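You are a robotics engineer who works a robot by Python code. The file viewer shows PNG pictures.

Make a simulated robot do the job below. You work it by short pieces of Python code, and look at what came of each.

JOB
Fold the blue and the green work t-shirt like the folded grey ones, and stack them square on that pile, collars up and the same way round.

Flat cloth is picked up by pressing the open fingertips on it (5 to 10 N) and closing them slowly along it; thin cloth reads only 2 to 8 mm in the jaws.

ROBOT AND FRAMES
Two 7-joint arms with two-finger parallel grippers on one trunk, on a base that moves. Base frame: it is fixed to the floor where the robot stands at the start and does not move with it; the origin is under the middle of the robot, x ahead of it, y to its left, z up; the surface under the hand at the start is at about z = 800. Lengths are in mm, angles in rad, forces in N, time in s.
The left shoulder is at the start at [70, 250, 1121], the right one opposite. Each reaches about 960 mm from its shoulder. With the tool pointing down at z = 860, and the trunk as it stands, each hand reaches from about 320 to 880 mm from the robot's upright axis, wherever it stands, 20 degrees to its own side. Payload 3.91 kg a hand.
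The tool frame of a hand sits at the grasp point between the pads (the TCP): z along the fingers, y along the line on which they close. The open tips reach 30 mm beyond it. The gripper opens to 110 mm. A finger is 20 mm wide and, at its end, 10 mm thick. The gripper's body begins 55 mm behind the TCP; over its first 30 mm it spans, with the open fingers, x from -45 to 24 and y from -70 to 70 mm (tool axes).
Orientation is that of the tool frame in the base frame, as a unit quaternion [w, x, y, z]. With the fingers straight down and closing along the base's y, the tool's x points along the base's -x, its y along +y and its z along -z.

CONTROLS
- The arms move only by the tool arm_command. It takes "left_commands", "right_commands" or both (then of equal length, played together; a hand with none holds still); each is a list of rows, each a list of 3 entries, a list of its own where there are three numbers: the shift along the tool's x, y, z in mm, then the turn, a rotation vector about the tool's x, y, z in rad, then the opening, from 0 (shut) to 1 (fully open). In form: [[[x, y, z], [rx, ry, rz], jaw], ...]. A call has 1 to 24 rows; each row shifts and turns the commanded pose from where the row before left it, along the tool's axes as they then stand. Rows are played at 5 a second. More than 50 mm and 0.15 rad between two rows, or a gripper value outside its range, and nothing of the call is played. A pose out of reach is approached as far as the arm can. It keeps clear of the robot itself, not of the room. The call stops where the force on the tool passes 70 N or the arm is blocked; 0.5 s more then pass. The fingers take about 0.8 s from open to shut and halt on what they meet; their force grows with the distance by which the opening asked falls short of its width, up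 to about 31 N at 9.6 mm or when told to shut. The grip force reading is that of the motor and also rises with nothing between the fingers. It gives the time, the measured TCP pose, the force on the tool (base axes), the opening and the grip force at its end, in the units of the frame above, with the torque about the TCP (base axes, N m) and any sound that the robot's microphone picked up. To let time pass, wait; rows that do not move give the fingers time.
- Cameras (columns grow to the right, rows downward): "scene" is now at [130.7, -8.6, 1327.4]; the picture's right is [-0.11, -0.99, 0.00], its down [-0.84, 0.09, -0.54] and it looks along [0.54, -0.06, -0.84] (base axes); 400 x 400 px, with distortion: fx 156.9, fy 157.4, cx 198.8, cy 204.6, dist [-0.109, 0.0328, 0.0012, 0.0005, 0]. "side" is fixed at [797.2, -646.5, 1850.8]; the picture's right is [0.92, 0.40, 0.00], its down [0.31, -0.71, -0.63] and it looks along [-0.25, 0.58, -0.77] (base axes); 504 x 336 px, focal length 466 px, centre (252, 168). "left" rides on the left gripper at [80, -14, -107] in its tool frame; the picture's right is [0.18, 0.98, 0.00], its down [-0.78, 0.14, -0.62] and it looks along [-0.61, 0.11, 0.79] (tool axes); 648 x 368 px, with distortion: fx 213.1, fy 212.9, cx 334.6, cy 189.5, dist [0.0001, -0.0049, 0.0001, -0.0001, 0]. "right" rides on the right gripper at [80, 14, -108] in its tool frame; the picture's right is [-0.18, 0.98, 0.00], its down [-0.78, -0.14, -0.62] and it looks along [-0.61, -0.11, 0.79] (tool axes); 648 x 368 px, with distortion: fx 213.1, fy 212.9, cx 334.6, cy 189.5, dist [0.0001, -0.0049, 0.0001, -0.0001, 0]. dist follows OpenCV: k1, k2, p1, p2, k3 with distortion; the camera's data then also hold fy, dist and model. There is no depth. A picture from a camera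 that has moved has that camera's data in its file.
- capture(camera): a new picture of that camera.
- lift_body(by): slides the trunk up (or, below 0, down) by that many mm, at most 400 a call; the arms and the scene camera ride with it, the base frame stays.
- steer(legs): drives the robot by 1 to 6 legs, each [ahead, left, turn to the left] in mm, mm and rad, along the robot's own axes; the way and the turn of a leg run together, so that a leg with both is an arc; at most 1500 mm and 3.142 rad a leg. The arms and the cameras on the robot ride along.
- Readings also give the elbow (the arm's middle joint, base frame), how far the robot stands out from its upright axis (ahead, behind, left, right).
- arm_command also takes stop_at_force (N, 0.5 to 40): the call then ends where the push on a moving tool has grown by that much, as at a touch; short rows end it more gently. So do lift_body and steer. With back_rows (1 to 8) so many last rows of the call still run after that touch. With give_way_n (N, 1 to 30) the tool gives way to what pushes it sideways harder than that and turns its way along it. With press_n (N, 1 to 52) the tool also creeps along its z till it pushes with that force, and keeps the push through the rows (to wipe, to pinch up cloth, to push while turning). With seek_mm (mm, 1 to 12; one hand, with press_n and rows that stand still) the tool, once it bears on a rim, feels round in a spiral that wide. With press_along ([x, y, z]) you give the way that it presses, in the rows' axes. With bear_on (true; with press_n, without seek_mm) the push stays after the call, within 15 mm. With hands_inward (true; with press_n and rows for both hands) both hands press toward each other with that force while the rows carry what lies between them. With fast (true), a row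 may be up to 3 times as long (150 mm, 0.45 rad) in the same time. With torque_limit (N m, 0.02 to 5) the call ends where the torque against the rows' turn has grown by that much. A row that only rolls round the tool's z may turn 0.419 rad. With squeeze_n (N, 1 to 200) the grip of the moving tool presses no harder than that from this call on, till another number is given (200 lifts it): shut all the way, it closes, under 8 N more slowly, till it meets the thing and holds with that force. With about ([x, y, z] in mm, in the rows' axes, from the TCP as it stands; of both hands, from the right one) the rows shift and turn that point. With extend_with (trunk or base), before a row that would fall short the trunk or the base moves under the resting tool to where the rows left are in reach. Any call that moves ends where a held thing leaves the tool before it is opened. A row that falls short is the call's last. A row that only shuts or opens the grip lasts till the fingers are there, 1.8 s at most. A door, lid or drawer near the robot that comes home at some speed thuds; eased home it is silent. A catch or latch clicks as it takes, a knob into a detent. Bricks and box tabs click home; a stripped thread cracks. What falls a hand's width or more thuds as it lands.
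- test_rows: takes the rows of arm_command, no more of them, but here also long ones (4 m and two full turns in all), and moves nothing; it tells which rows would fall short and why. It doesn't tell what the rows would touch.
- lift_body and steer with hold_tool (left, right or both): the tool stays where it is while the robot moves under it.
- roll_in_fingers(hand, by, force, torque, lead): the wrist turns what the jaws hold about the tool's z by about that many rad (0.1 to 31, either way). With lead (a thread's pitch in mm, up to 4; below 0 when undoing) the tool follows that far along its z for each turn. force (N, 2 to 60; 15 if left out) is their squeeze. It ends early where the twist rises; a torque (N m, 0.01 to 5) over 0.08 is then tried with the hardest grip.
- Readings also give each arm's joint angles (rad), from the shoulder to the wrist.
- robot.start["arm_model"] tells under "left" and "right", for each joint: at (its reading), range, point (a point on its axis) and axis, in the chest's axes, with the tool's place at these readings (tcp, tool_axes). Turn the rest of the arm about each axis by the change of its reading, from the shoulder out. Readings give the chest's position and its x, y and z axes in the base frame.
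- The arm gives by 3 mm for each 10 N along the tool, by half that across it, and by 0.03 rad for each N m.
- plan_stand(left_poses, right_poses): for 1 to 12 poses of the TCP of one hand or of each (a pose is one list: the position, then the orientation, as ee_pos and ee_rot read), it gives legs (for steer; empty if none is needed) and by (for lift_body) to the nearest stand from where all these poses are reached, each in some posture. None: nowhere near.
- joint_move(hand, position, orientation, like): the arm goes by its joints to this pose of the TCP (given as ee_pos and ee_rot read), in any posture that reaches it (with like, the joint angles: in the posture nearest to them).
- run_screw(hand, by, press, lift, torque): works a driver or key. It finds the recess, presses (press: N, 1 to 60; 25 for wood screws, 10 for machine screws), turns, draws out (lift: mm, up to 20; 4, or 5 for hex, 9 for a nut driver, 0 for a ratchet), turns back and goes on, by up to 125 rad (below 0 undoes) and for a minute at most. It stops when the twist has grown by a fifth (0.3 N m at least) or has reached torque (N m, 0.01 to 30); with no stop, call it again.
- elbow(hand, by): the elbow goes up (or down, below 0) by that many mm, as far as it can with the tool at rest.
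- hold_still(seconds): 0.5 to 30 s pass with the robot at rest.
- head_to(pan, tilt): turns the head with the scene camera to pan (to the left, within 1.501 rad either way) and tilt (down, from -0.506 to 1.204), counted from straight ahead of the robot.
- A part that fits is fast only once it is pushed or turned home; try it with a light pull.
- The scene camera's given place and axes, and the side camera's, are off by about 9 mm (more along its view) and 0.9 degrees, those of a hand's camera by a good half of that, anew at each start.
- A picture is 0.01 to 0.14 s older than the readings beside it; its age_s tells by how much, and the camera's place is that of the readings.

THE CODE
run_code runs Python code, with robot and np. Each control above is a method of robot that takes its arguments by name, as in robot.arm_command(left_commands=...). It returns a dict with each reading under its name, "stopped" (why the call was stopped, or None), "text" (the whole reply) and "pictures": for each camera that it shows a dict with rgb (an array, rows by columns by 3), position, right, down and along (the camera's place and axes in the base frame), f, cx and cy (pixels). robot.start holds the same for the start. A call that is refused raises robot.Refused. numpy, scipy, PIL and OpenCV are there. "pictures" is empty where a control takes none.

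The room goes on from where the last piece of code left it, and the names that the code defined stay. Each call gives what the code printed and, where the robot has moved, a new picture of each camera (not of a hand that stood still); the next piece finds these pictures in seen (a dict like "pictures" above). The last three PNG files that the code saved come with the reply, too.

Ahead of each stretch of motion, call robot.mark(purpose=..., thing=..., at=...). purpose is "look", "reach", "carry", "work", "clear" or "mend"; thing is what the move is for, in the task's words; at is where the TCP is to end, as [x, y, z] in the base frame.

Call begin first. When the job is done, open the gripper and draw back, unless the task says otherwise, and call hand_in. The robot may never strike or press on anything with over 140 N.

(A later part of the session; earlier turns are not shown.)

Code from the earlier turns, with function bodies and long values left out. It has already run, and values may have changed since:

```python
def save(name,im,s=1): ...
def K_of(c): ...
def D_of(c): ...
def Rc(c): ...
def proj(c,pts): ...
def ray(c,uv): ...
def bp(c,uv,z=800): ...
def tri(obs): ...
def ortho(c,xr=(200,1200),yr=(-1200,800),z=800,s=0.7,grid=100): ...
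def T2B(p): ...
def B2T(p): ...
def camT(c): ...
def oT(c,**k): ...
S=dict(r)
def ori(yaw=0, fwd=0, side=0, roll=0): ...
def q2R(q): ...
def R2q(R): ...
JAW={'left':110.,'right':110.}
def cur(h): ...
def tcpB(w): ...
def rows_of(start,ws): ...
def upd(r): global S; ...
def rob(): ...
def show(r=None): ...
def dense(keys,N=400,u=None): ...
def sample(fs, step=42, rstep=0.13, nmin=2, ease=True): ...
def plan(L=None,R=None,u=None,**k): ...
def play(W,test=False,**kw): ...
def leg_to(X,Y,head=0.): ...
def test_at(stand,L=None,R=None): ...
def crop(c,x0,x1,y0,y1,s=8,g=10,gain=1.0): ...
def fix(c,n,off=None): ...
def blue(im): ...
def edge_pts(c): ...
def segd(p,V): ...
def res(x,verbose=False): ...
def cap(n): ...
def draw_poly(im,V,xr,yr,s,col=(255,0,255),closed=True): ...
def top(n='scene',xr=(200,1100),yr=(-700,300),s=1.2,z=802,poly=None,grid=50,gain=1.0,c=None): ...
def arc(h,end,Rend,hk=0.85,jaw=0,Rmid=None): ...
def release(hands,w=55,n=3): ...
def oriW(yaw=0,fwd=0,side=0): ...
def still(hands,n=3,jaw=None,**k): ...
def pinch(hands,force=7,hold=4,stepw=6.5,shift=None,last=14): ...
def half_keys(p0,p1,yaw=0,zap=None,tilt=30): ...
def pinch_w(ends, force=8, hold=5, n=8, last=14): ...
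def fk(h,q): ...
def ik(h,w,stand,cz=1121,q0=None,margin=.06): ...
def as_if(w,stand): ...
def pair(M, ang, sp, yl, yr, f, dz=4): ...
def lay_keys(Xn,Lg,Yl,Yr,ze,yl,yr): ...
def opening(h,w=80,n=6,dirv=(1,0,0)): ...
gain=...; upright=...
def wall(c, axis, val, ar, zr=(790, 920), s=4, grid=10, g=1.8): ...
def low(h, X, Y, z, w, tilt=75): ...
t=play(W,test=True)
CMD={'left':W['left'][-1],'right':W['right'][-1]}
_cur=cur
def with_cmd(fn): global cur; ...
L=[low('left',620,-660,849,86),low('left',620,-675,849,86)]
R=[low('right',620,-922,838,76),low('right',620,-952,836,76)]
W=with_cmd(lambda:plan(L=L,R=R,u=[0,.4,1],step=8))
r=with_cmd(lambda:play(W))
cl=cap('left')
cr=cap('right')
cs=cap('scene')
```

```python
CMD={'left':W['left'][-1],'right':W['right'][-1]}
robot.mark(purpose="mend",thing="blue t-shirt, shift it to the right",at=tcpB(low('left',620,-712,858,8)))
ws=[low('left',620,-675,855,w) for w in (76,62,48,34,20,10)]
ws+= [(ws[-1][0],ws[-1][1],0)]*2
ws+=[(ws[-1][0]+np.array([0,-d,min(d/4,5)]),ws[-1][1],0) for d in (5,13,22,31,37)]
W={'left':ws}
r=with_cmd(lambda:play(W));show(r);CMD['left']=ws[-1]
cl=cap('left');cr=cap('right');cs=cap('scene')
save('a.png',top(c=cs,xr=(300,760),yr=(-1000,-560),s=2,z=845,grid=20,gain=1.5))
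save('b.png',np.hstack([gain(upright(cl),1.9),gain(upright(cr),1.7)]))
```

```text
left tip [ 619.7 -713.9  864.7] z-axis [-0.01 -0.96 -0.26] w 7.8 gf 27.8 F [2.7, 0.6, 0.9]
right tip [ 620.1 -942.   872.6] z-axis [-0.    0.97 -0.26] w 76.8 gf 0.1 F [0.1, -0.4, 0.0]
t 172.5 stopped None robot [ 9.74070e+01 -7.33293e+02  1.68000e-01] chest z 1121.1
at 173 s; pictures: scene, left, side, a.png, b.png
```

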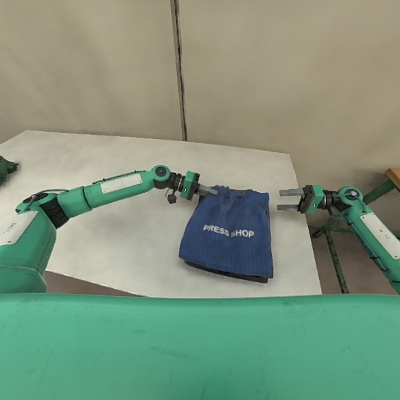

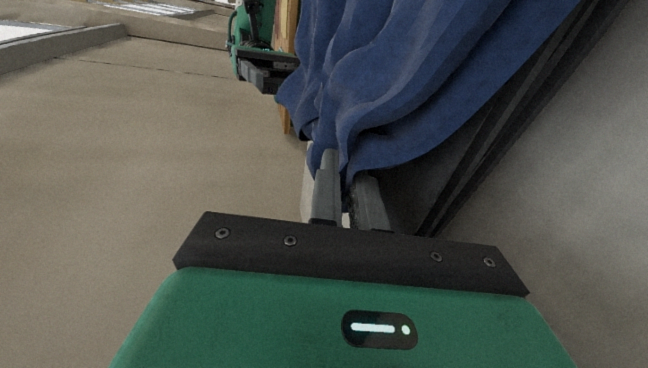

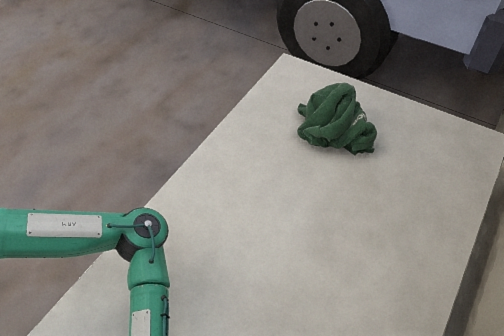

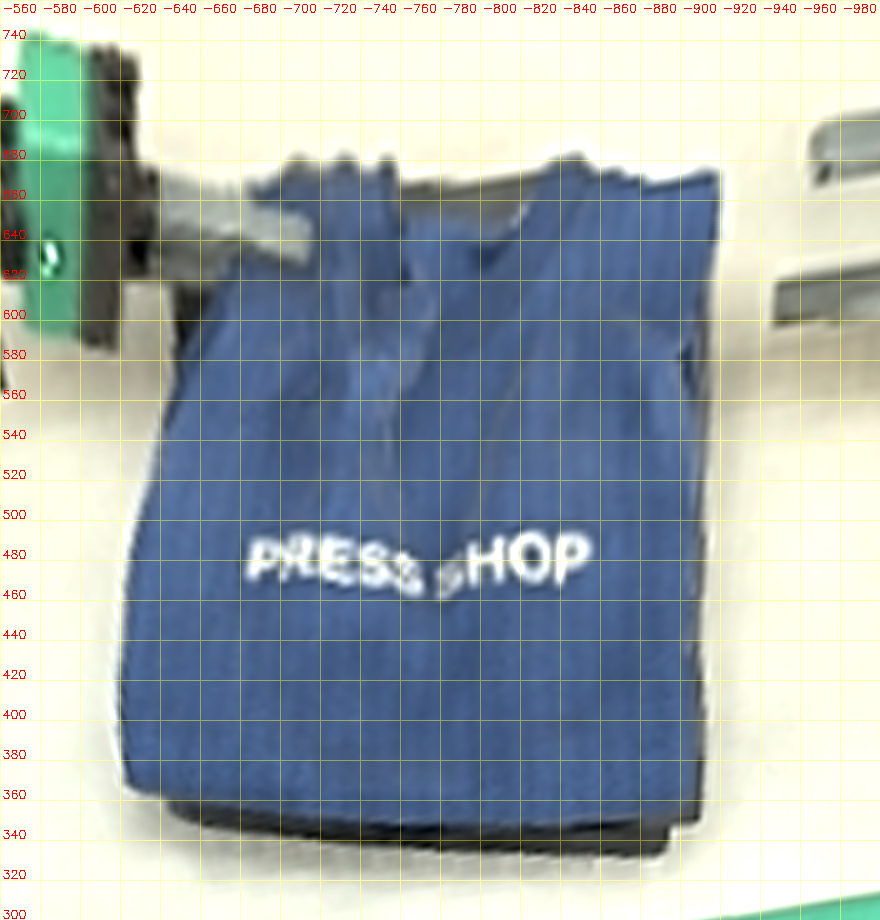

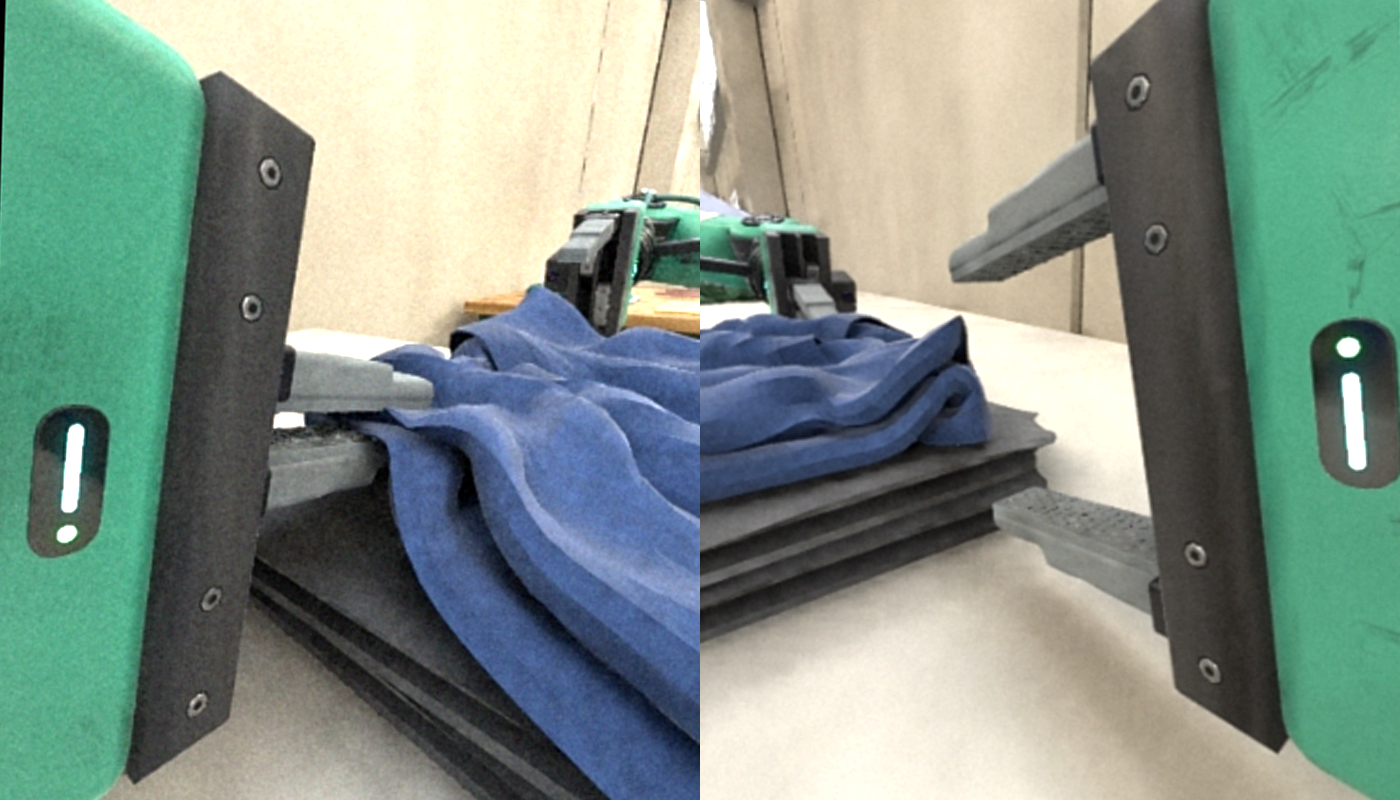

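```python
save('a.png',wall(cr,'Y',-897,(500,700),s=5))
robot.mark(purpose="mend",thing="blue t-shirt, right edge",at=tcpB(low('right',603,-872,846,66,55)))
R=[low('right',610,-935,860,70,66),low('right',603,-906,853,66,55)]
W=with_cmd(lambda:plan(R=R,u=[0,.5,1],step=14,rstep=.09))
t=with_cmd(lambda:play(W,test=True))
if 'short' not in t['text']:
    r=with_cmd(lambda:play(W));show(r);CMD['right']=W['right'][-1]
    cr=cap('right');save('b.png',gain(upright(cr),1.8))
```

```text
7 rows: every row is in reach
left tip [ 619.6 -713.6  864.8] z-axis [-0.01 -0.96 -0.26] w 7.8 gf 28.2 F [2.7, 0.3, 1.0]
right tip [ 603.2 -887.4  880.1] z-axis [-0.    0.82 -0.58] w 64.9 gf 0.1 F [0.2, -0.5, 0.2]
t 174.9 stopped None robot [ 9.74180e+01 -7.33392e+02  1.68000e-01] chest z 1121.6
at 175 s; pictures: scene, right, side, a.png, b.png
```

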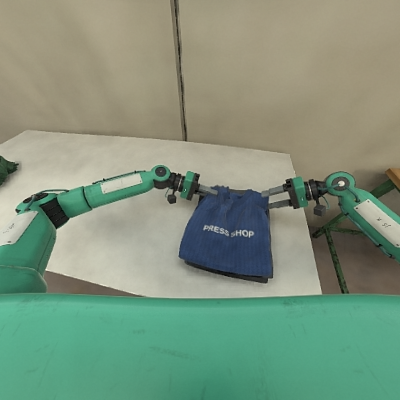

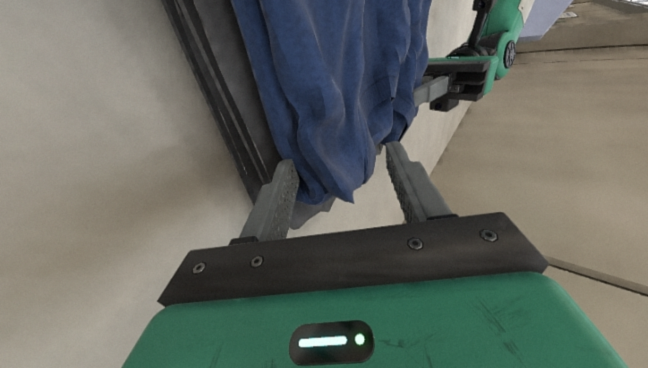

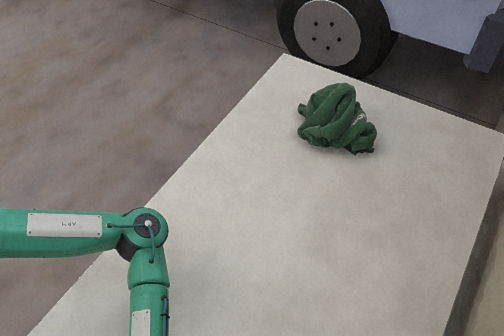

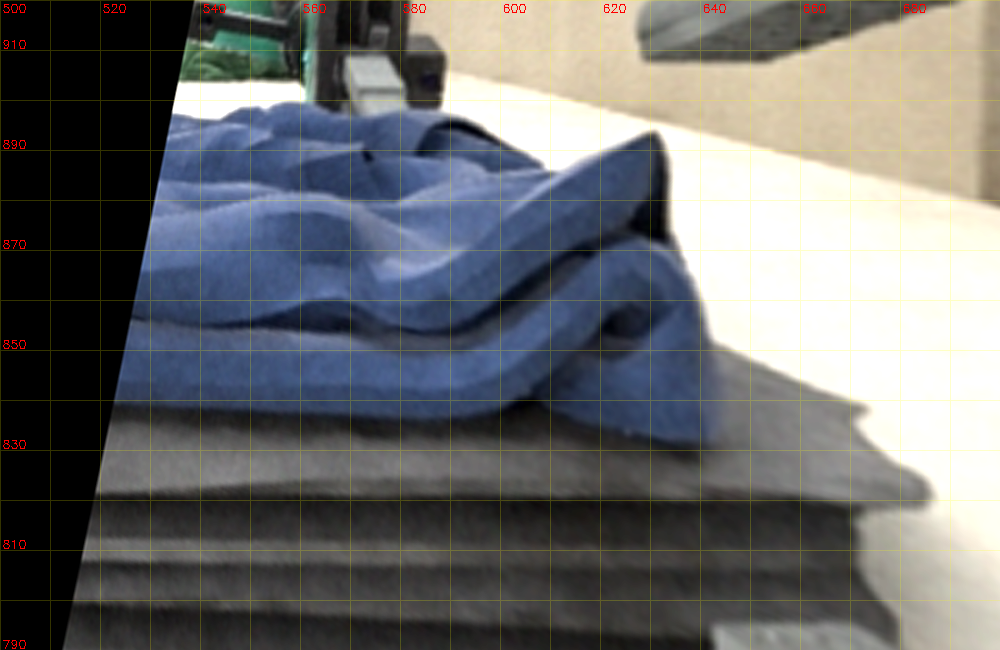

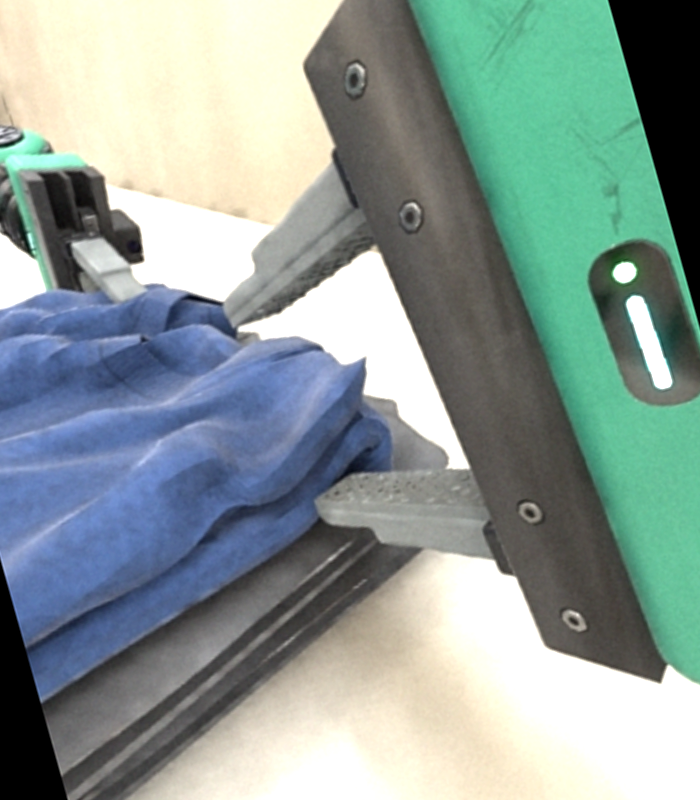

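```python
p,Rr_,j=cur('right')
r=play({'right':[(p+(0,0,-d),Rr_,j) for d in (3,6,8,10,12,14,16)]},stop_at_force=2.0);show(r)
p,Rr_,j=cur('right');print('pad',p-Rr_[:,1]*33)
if r['stopped']:
    r=play({'right':[(p+(0,d,1),Rr_,j) for d in (4,9,15,21,27,32)]},stop_at_force=5.0);show(r)
cr=cap('right');save('b.png',gain(upright(cr),1.8))
```

```text
STOPPED stopped in row 5 (right hand): the force on the tool changed by as much as was asked; the commanded pose now lies on the row's line, as far along as the tool got
left tip [ 619.6 -713.6  864.7] z-axis [-0.01 -0.96 -0.26] w 7.8 gf 27.1 F [2.7, 0.4, 1.1]
right tip [ 603.5 -886.7  873. ] z-axis [-0.    0.82 -0.57] w 64.9 gf 0.1 F [0.2, -0.6, 0.2]
t 179.1 stopped stopped in row 5 (right hand): the force on the tool changed by as much as was asked; the commanded pose now lies on the row's line, as far along as the tool got robot [ 9.75180e+01 -7.33381e+02  1.68000e-01] chest z 1121.5
pad [ 603.31769685 -905.63652999  845.95736099]
left tip [ 619.6 -713.5  864.8] z-axis [-0.01 -0.96 -0.26] w 7.8 gf 28.1 F [2.9, 0.4, 1.0]
right tip [ 602.9 -855.3  873.8] z-axis [-0.    0.82 -0.58] w 64.9 gf 0.3 F [0.3, -1.0, 0.0]
t 181.2 stopped None robot [ 9.75180e+01 -7.33381e+02  1.68000e-01] chest z 1121.6
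at 181 s; pictures: scene, right, side, b.png
```

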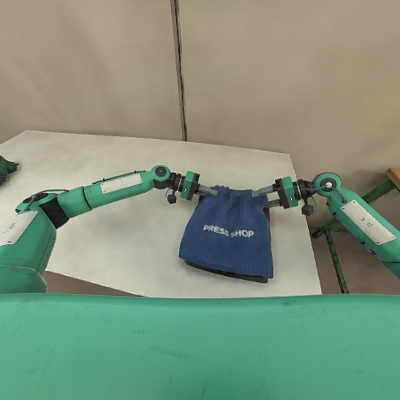

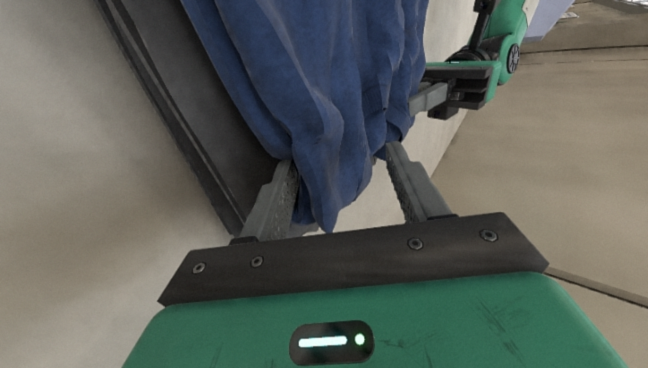

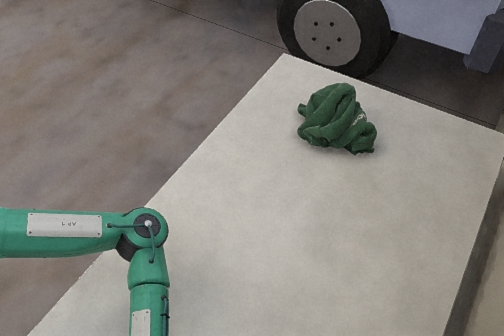

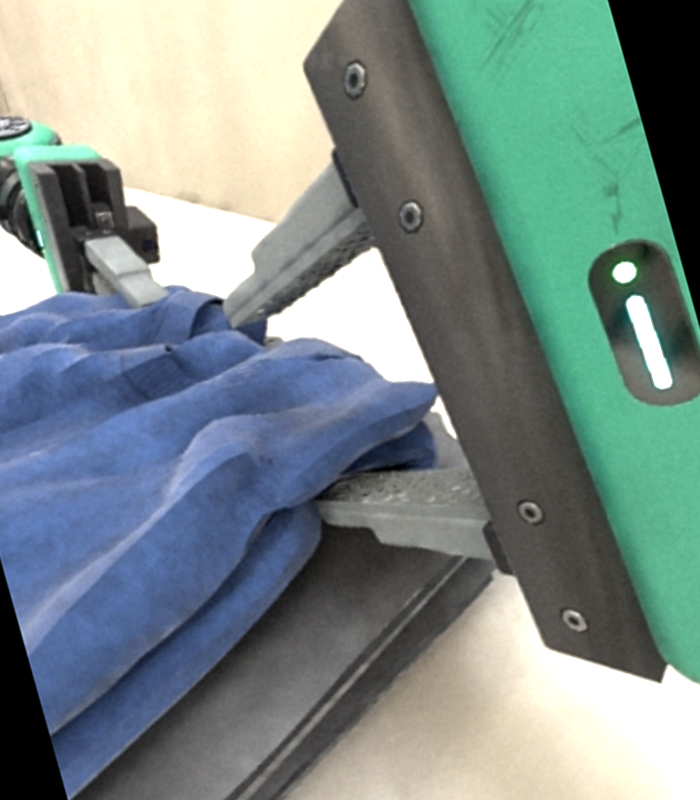

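```python
p,Rr_,j=cur('right')
r=play({'right':[(p+(d,min(d/3,8),1),Rr_,j) for d in (5,13,23,34,45,56,66,74)]},stop_at_force=6.0);show(r)
cl=cap('left');cr=cap('right');cs=cap('scene')
save('a.png',top(c=cs,xr=(300,760),yr=(-1000,-560),s=2,z=850,grid=20,gain=1.5))
save('b.png',np.hstack([gain(upright(cl),1.9),gain(upright(cr),1.7)]))
```

```text
left tip [ 619.7 -713.4  864.7] z-axis [-0.01 -0.96 -0.26] w 7.8 gf 28.2 F [2.8, 0.3, 0.9]
right tip [ 677.8 -847.3  874.7] z-axis [-0.    0.82 -0.57] w 64.9 gf 0.1 F [-0.5, -0.1, 0.3]
t 187.7 stopped None robot [ 9.74070e+01 -7.33293e+02  1.68000e-01] chest z 1121.6
at 188 s; pictures: scene, right, side, a.png, b.png
```

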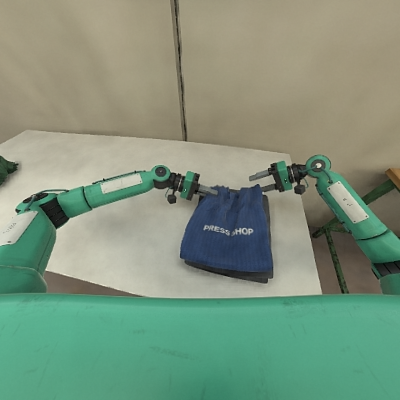

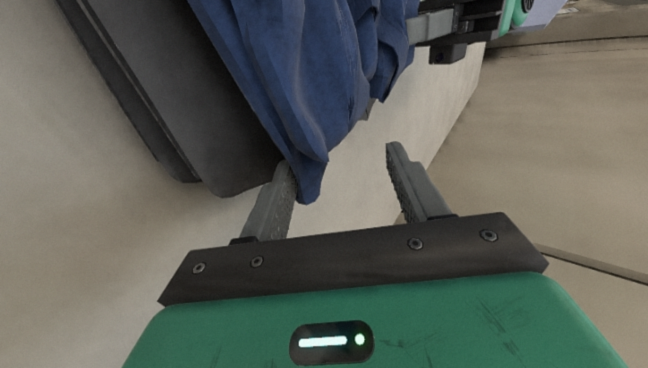

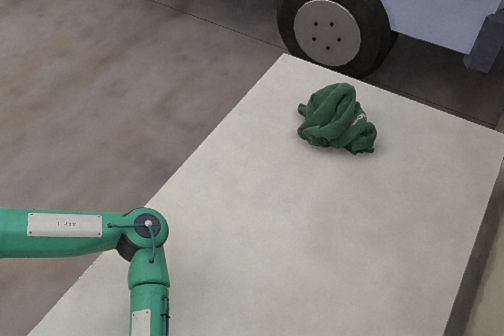

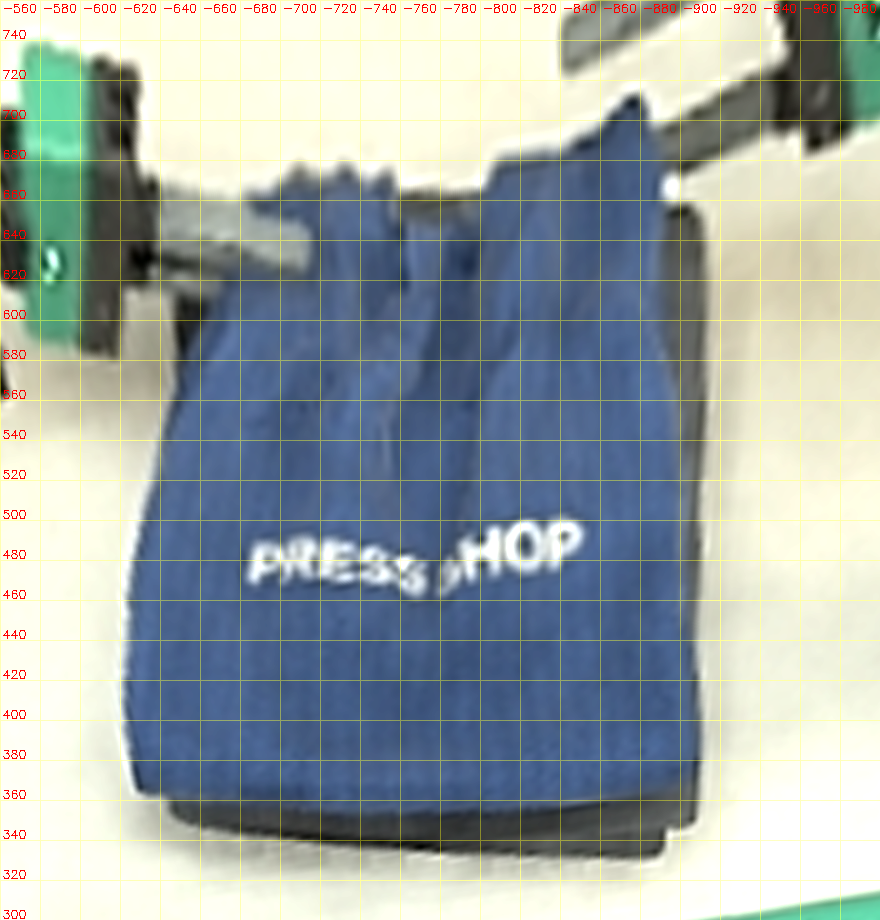

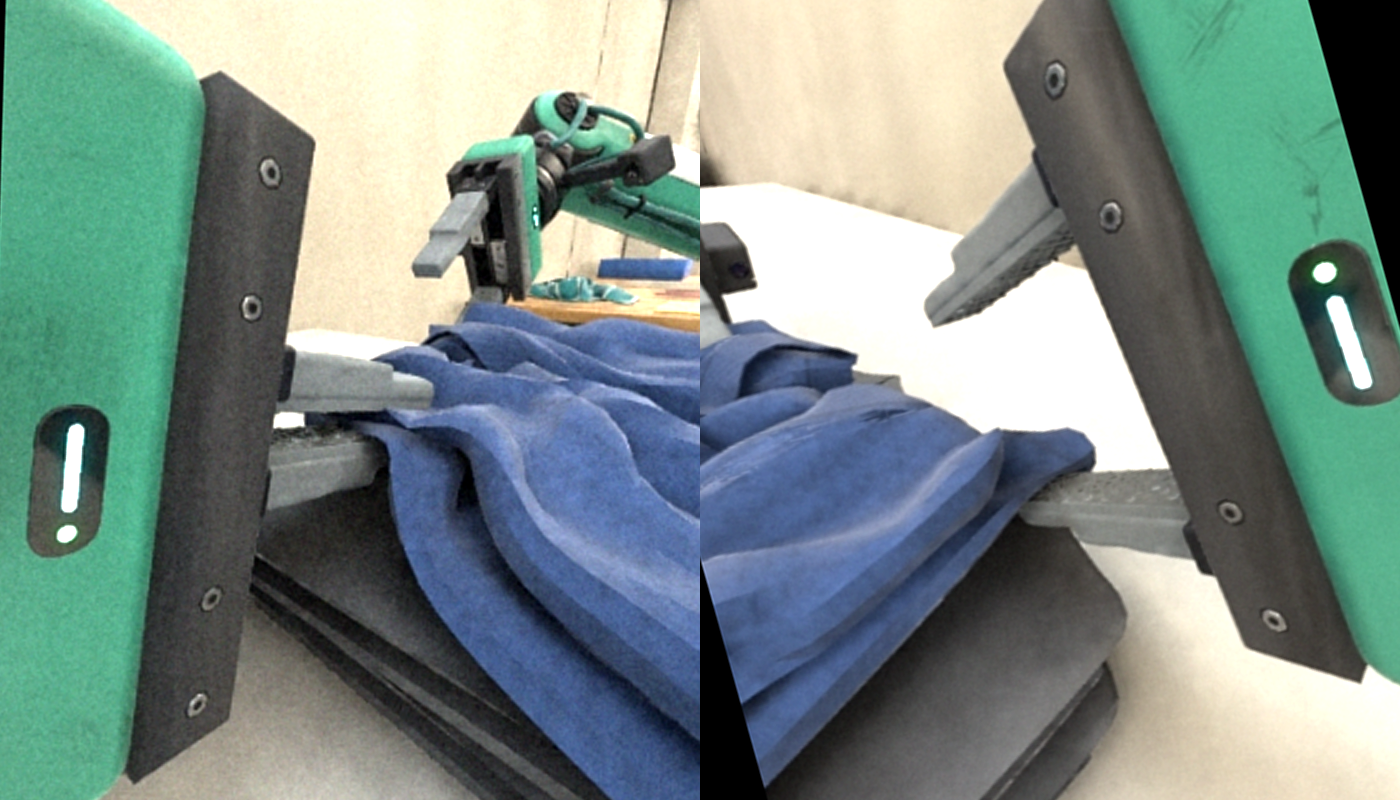

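```python
R=[low('right',664,-858,850,62,63),low('right',648,-846,850,56,72)]
W=plan(R=R,u=[0,.5,1],step=10,rstep=.06);t=play(W,test=True)
if 'short' not in t['text']:
    r=play(W,stop_at_force=6.0);show(r)
    cr=cap('right');cs=cap('scene')
    save('a.png',top(c=cs,xr=(300,760),yr=(-1000,-560),s=2,z=850,grid=20,gain=1.5))
    save('b.png',gain(upright(cr),1.7))
```

```text
6 rows: every row is in reach
left tip [ 619.6 -713.5  864.8] z-axis [-0.01 -0.96 -0.26] w 7.8 gf 28.4 F [2.8, 0.3, 1.0]
right tip [ 647.7 -838.3  877.6] z-axis [ 0.    0.95 -0.31] w 57.0 gf 0.0 F [0.9, -0.8, 0.6]
t 189.6 stopped None robot [ 9.75180e+01 -7.33381e+02  1.68000e-01] chest z 1121.6
at 190 s; pictures: scene, right, side, a.png, b.png
```

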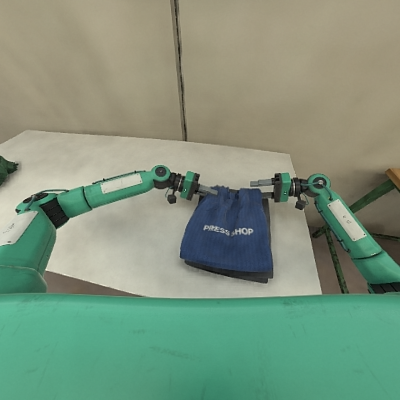

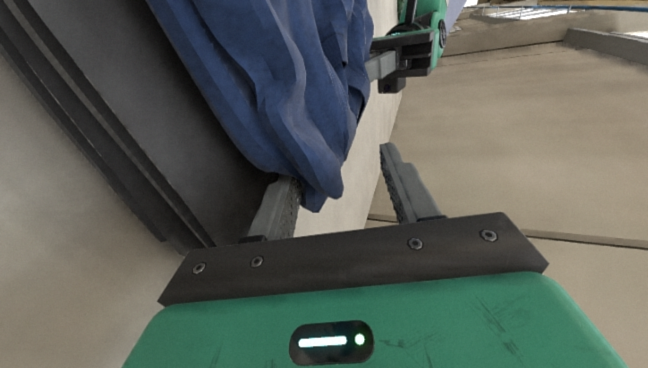

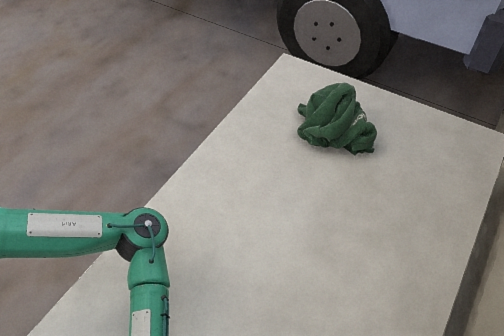

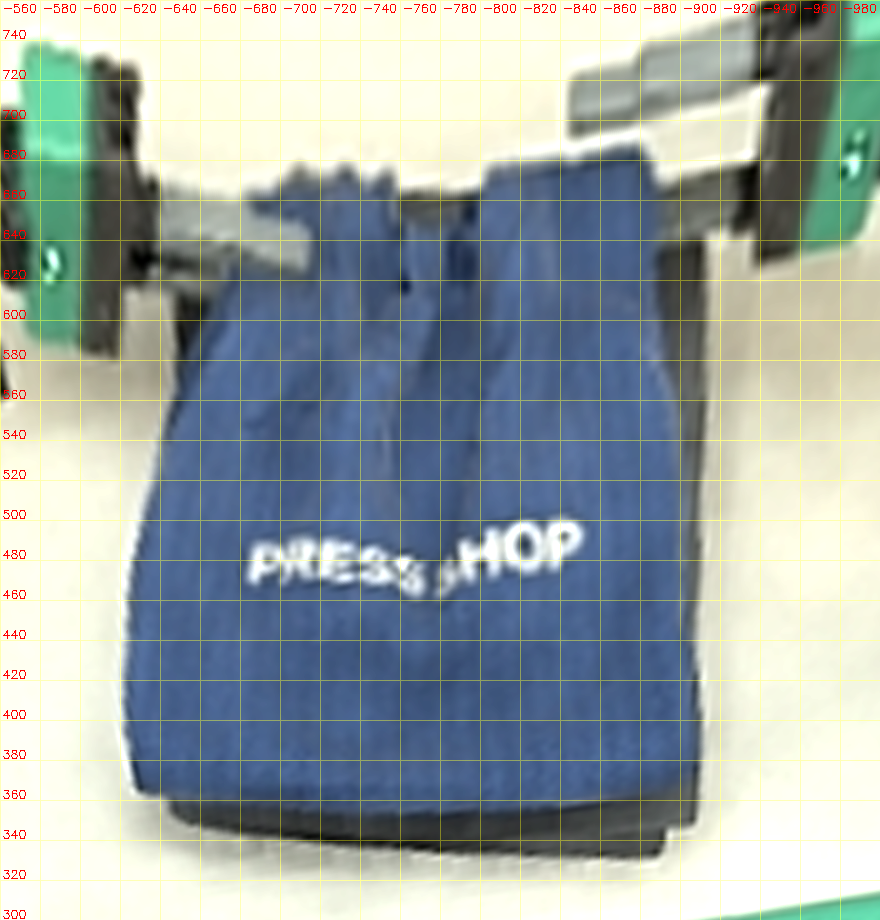

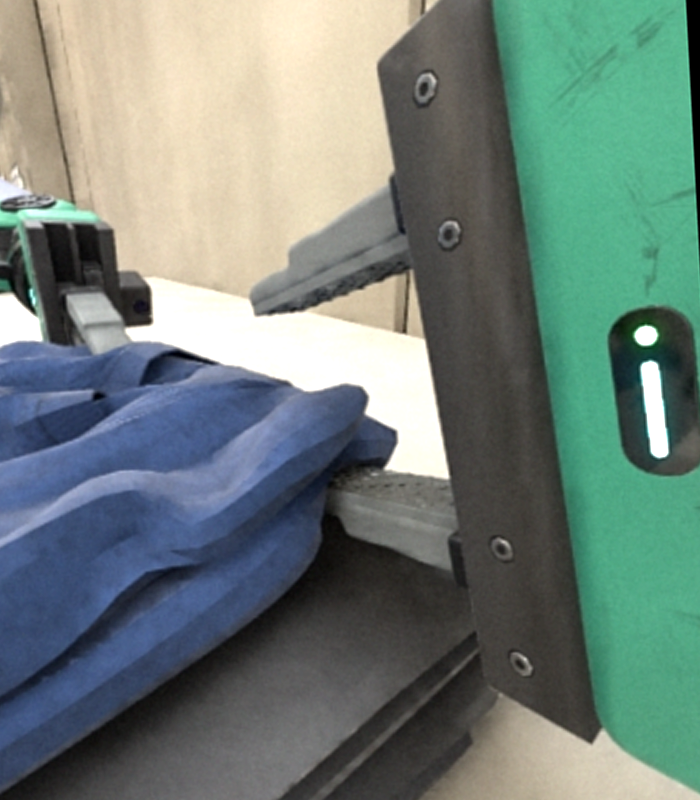

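```python
ws=[low('right',648,-846,851,w,72) for w in (46,34,22,12)]
ws+=[(ws[-1][0],ws[-1][1],0)]*3
r=play({'right':ws});show(r)
if S['right_gripper_width']>5:
    robot.mark(purpose="mend",thing="blue t-shirt, lay it again centred on the pile",at=tcpB(((620,-694,862),oriW(0,0,-75),0)))
    r=play(plan(L=[((610,-697,900),oriW(0,0,-75),0)],R=[((622,-888,896),oriW(0,0,75),0)],step=14));show(r)
cl=cap('left');cr=cap('right');cs=cap('scene')
save('a.png',top(c=cs,xr=(300,760),yr=(-1000,-560),s=2,z=850,grid=20,gain=1.5))
save('b.png',np.hstack([gain(upright(cl),1.9),gain(upright(cr),1.7)]))
```

```text
left tip [ 619.6 -713.5  864.8] z-axis [-0.01 -0.96 -0.26] w 7.8 gf 28.0 F [2.9, 0.2, 1.0]
right tip [ 647.7 -843.7  855.7] z-axis [-0.    0.95 -0.3 ] w 7.0 gf 14.4 F [0.5, -0.7, 0.4]
t 198.8 stopped None robot [ 9.75060e+01 -7.33282e+02  1.68000e-01] chest z 1121.6
left tip [ 609.8 -697.5  900. ] z-axis [ 0.   -0.97 -0.26] w 7.8 gf 28.5 F [2.8, -0.3, 0.3]
right tip [ 622.4 -887.1  896.6] z-axis [-0.01  0.96 -0.26] w 7.0 gf 14.6 F [0.1, -0.2, -0.2]
t 200.5 stopped None robot [ 9.75060e+01 -7.33282e+02  1.68000e-01] chest z 1121.5
at 201 s; pictures: scene, right, left, side, a.png, b.png
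```

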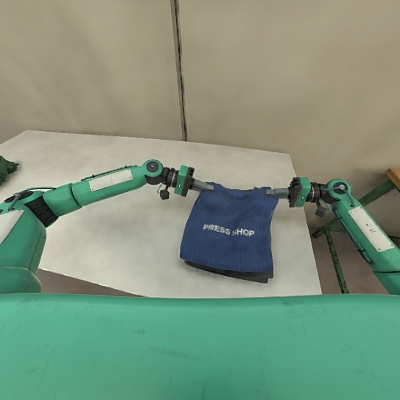

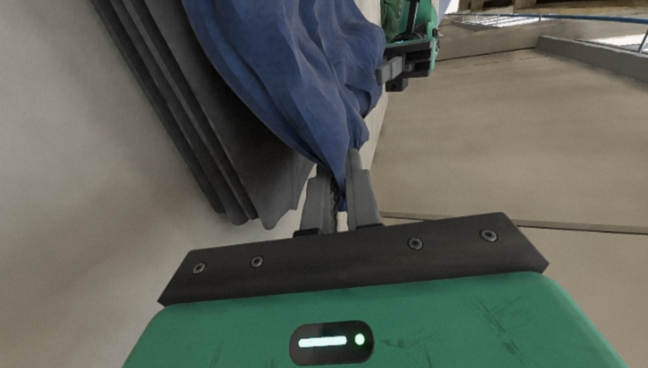

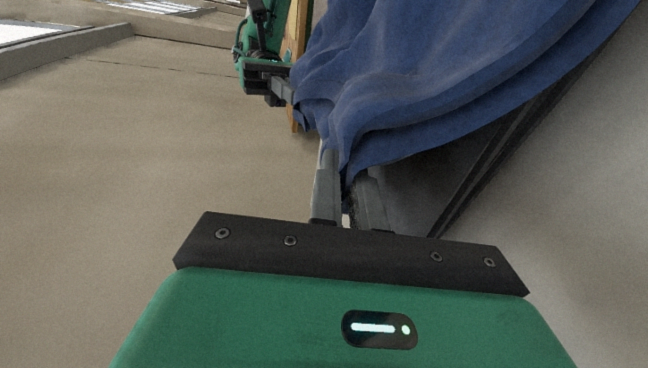

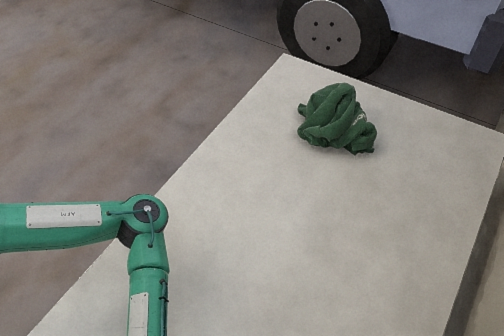

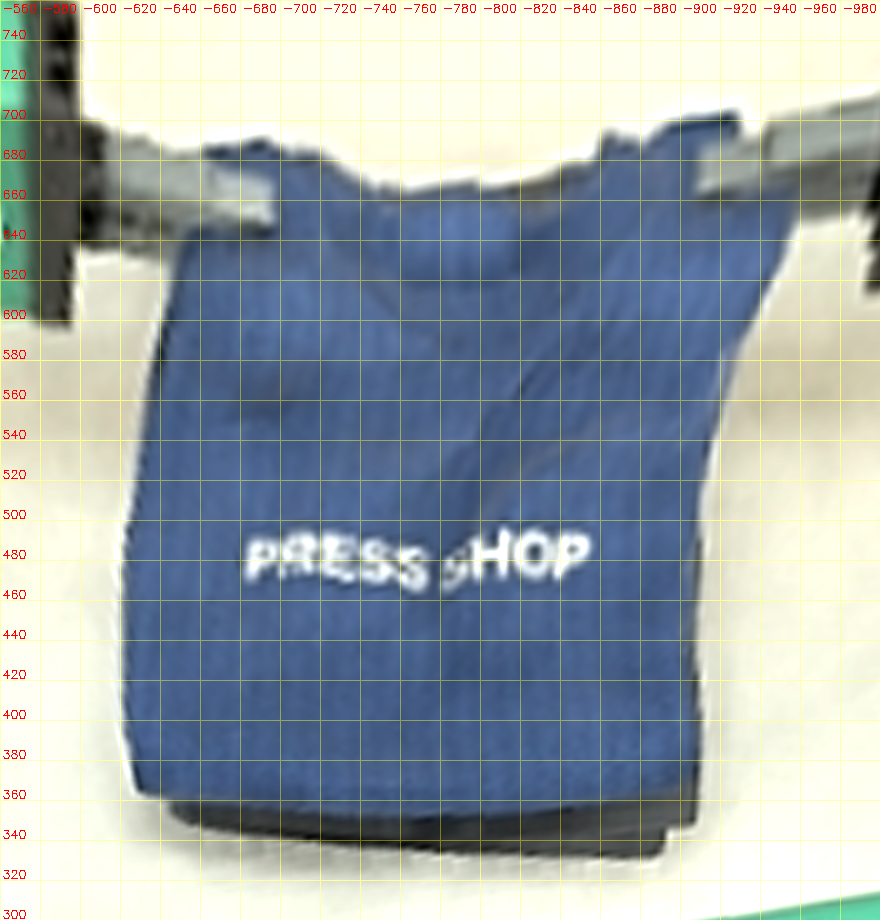

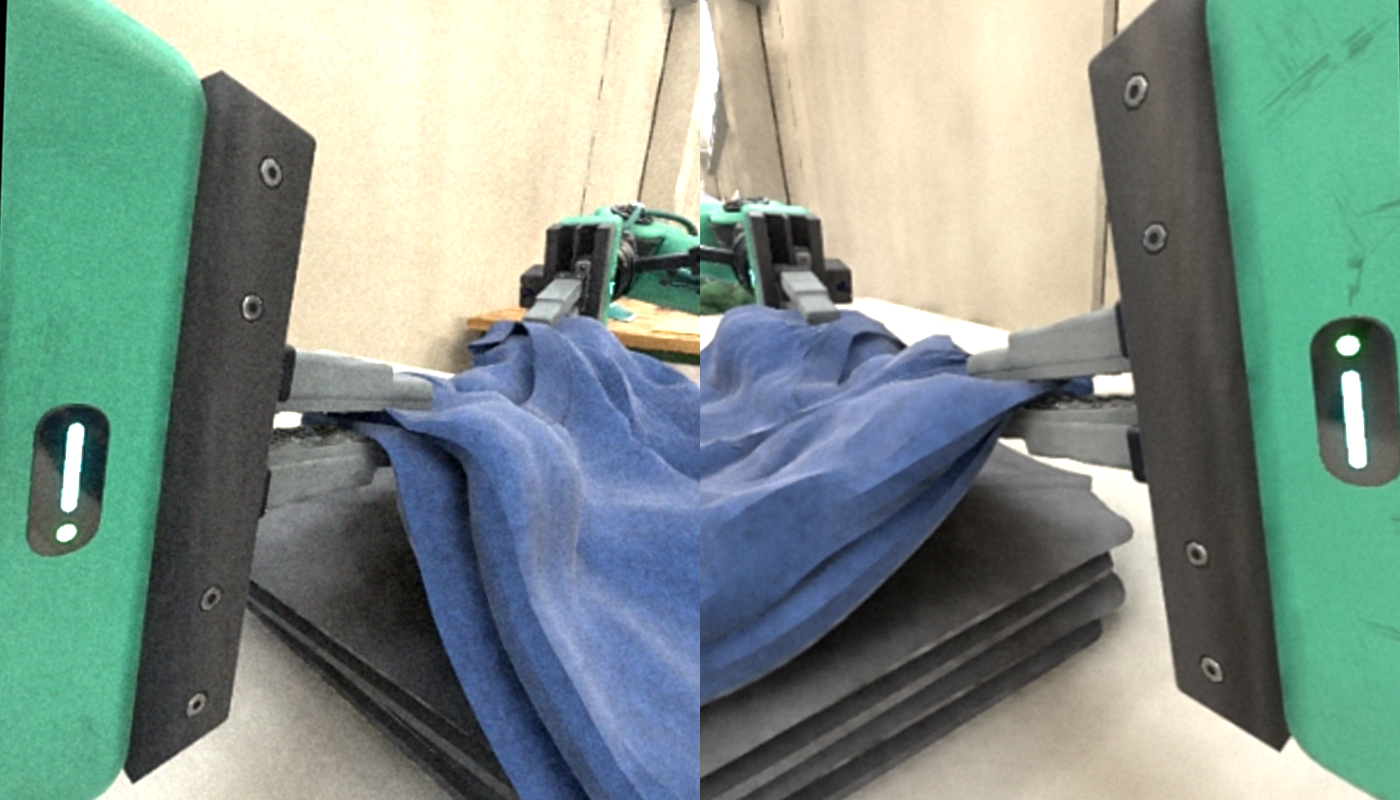

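```python
def sg(X,z,Yl=-692,Yr=-888,dX=0,dz=0,roll=0):
    return ((X,Yl,z+3),oriW(0,roll,-75),0),((X+dX,Yr,z+dz),oriW(0,roll,75),0)
ks=[sg(560,985,dX=8,dz=4,roll=0),sg(490,1075,dX=3,dz=8,roll=0),sg(468,1125,dX=0,dz=12,roll=0)]
W=plan(L=[k[0] for k in ks],R=[k[1] for k in ks],u=[0,.38,.8,1],step=26);t=play(W,test=True)
if 'short' not in t['text']:
    r=play(W);show(r)
    x,y,h=rob()
    r=upd(robot.steer(legs=[leg_to(x-128,y,h)]));show(r)
    cl=cap('left');cr=cap('right');cs=cap('scene')
    save('a.png',top(c=cs,xr=(300,760),yr=(-1000,-560),s=2,z=835,grid=20,gain=1.5))
```

```text
13 rows: every row is in reach
left tip [ 469.1 -691.7 1128. ] z-axis [-0.   -0.97 -0.26] w 7.8 gf 27.9 F [2.4, -0.3, -0.1]
right tip [ 467.8 -888.  1137.4] z-axis [ 0.    0.97 -0.26] w 7.0 gf 14.1 F [0.5, -0.2, -0.8]
t 203.7 stopped None robot [ 9.74070e+01 -7.33293e+02  1.68000e-01] chest z 1120.8
left tip [ 341.5 -690.9 1127.7] z-axis [-0.   -0.97 -0.26] w 7.8 gf 28.5 F [2.6, -0.2, -0.1]
right tip [ 340.8 -887.6 1136.9] z-axis [ 0.    0.97 -0.26] w 7.0 gf 14.9 F [0.2, -0.3, -0.7]
t 205.6 stopped None robot [-2.3553e+01 -7.3605e+02  1.6900e-01] chest z 1120.6
at 206 s; pictures: scene, right, left, side, a.png
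```

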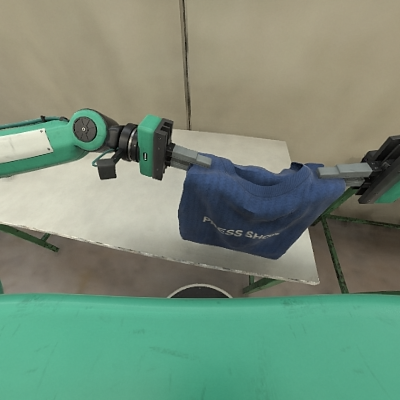

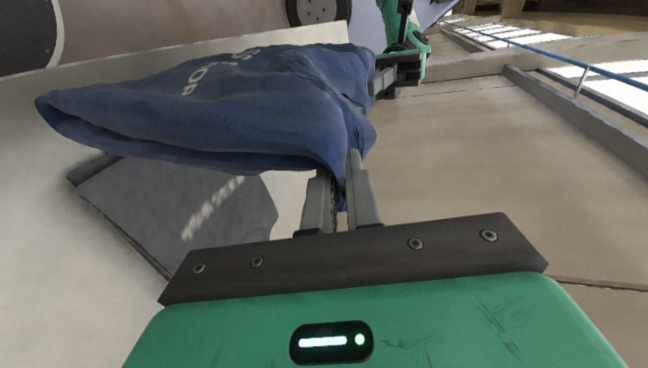

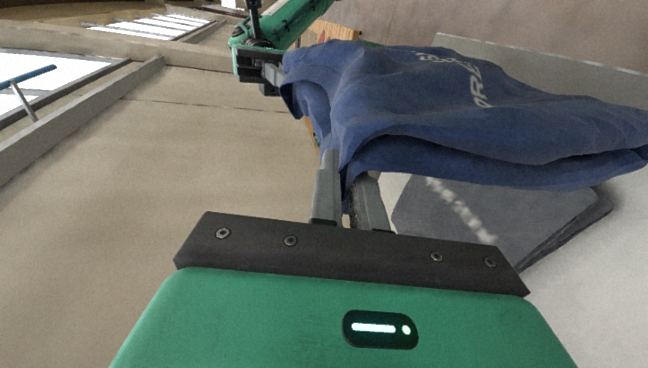

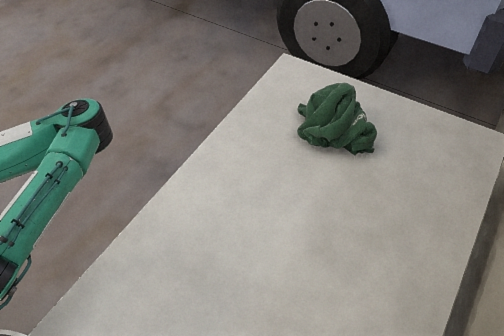

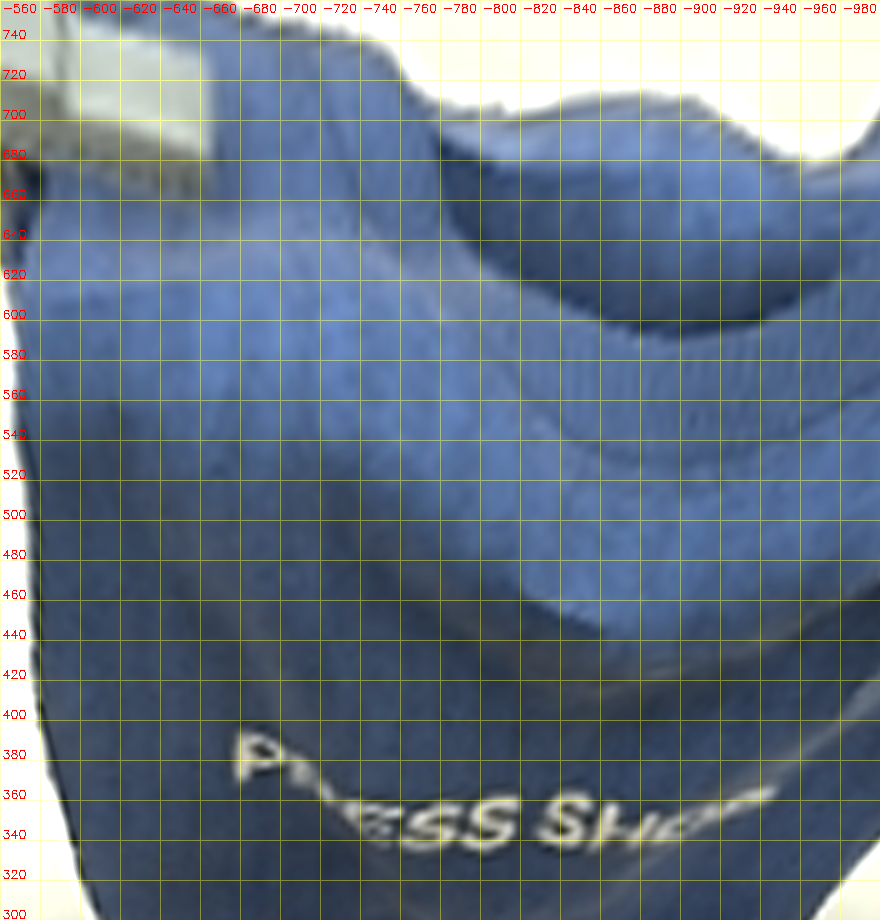

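```python
print('right corner',tri([(camT(cs),(276,259)),(camT(cr),(36,103))]))
print('left corner ray at z=870',bp(camT(cs),(183,238),870))
k3=dict(xr=(300,760),yr=(-1000,-560),s=1.4,z=835,grid=50,gain=1.5)
save('a.png',np.hstack([top(c=cl,**k3),top(c=cr,**k3)]))
```

```text
right corner (array([ 263.13006059, -903.65184581,  891.70763344]), [0.9, 0.9])
left corner ray at z=870 [ 291.21792737 -628.50627199  870.        ]
at 206 s; pictures: a.png
```

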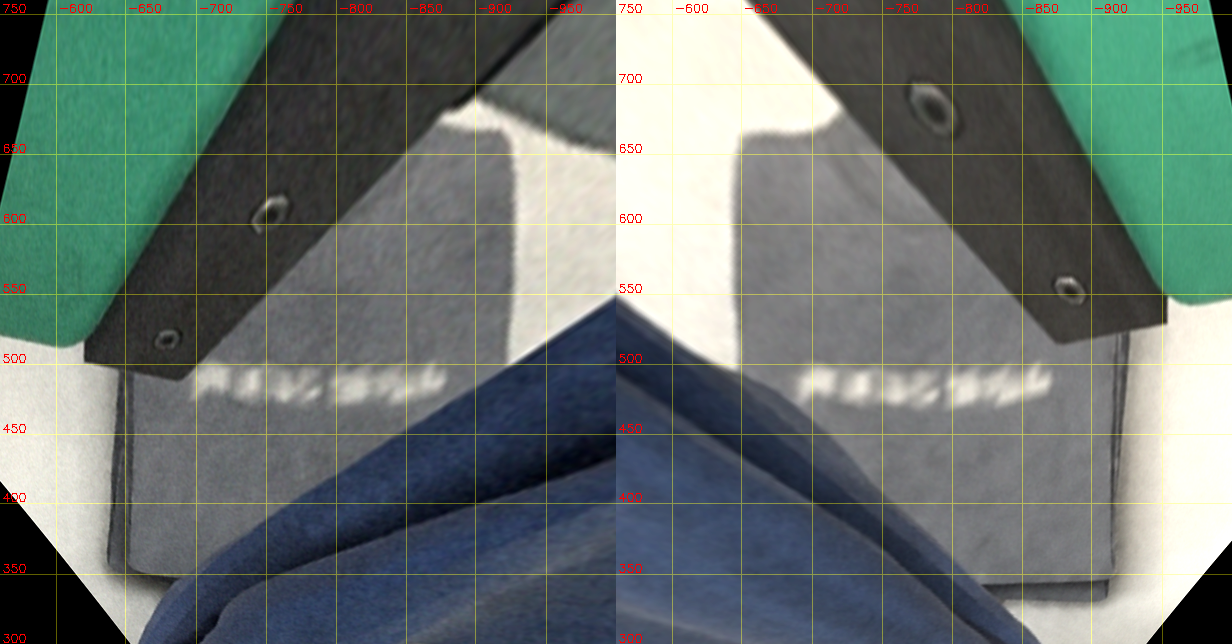

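```python
kk=dict(Yl=-693,Yr=-893)
ks=[sg(405,1084,dX=2,dz=20,**kk),sg(478,1000,dX=10,dz=12,**kk),sg(545,925,dX=16,dz=6,**kk),sg(598,872,dX=19,dz=0,**kk)]
W=plan(L=[k[0] for k in ks],R=[k[1] for k in ks],step=20);t=play(W,test=True)
if 'short' not in t['text']:
    r=play(W);show(r)
    cl=cap('left');cr=cap('right');cs=cap('scene')
    save('a.png',top(c=cs,xr=(300,760),yr=(-1000,-550),s=2,z=850,grid=50,gain=1.5))
    save('b.png',np.hstack([gain(upright(cl),1.9),gain(upright(cr),1.7)]))
```

```text
21 rows: every row is in reach
left tip [ 597.7 -692.4  875.3] z-axis [-0.   -0.97 -0.26] w 7.8 gf 28.3 F [2.4, 0.0, 0.9]
right tip [ 617.  -894.1  872.4] z-axis [ 0.    0.97 -0.26] w 7.0 gf 14.1 F [0.1, -0.5, 0.0]
t 211.8 stopped None robot [-2.34540e+01 -7.36039e+02  1.69000e-01] chest z 1120.8
at 212 s; pictures: scene, right, left, side, a.png, b.png
```

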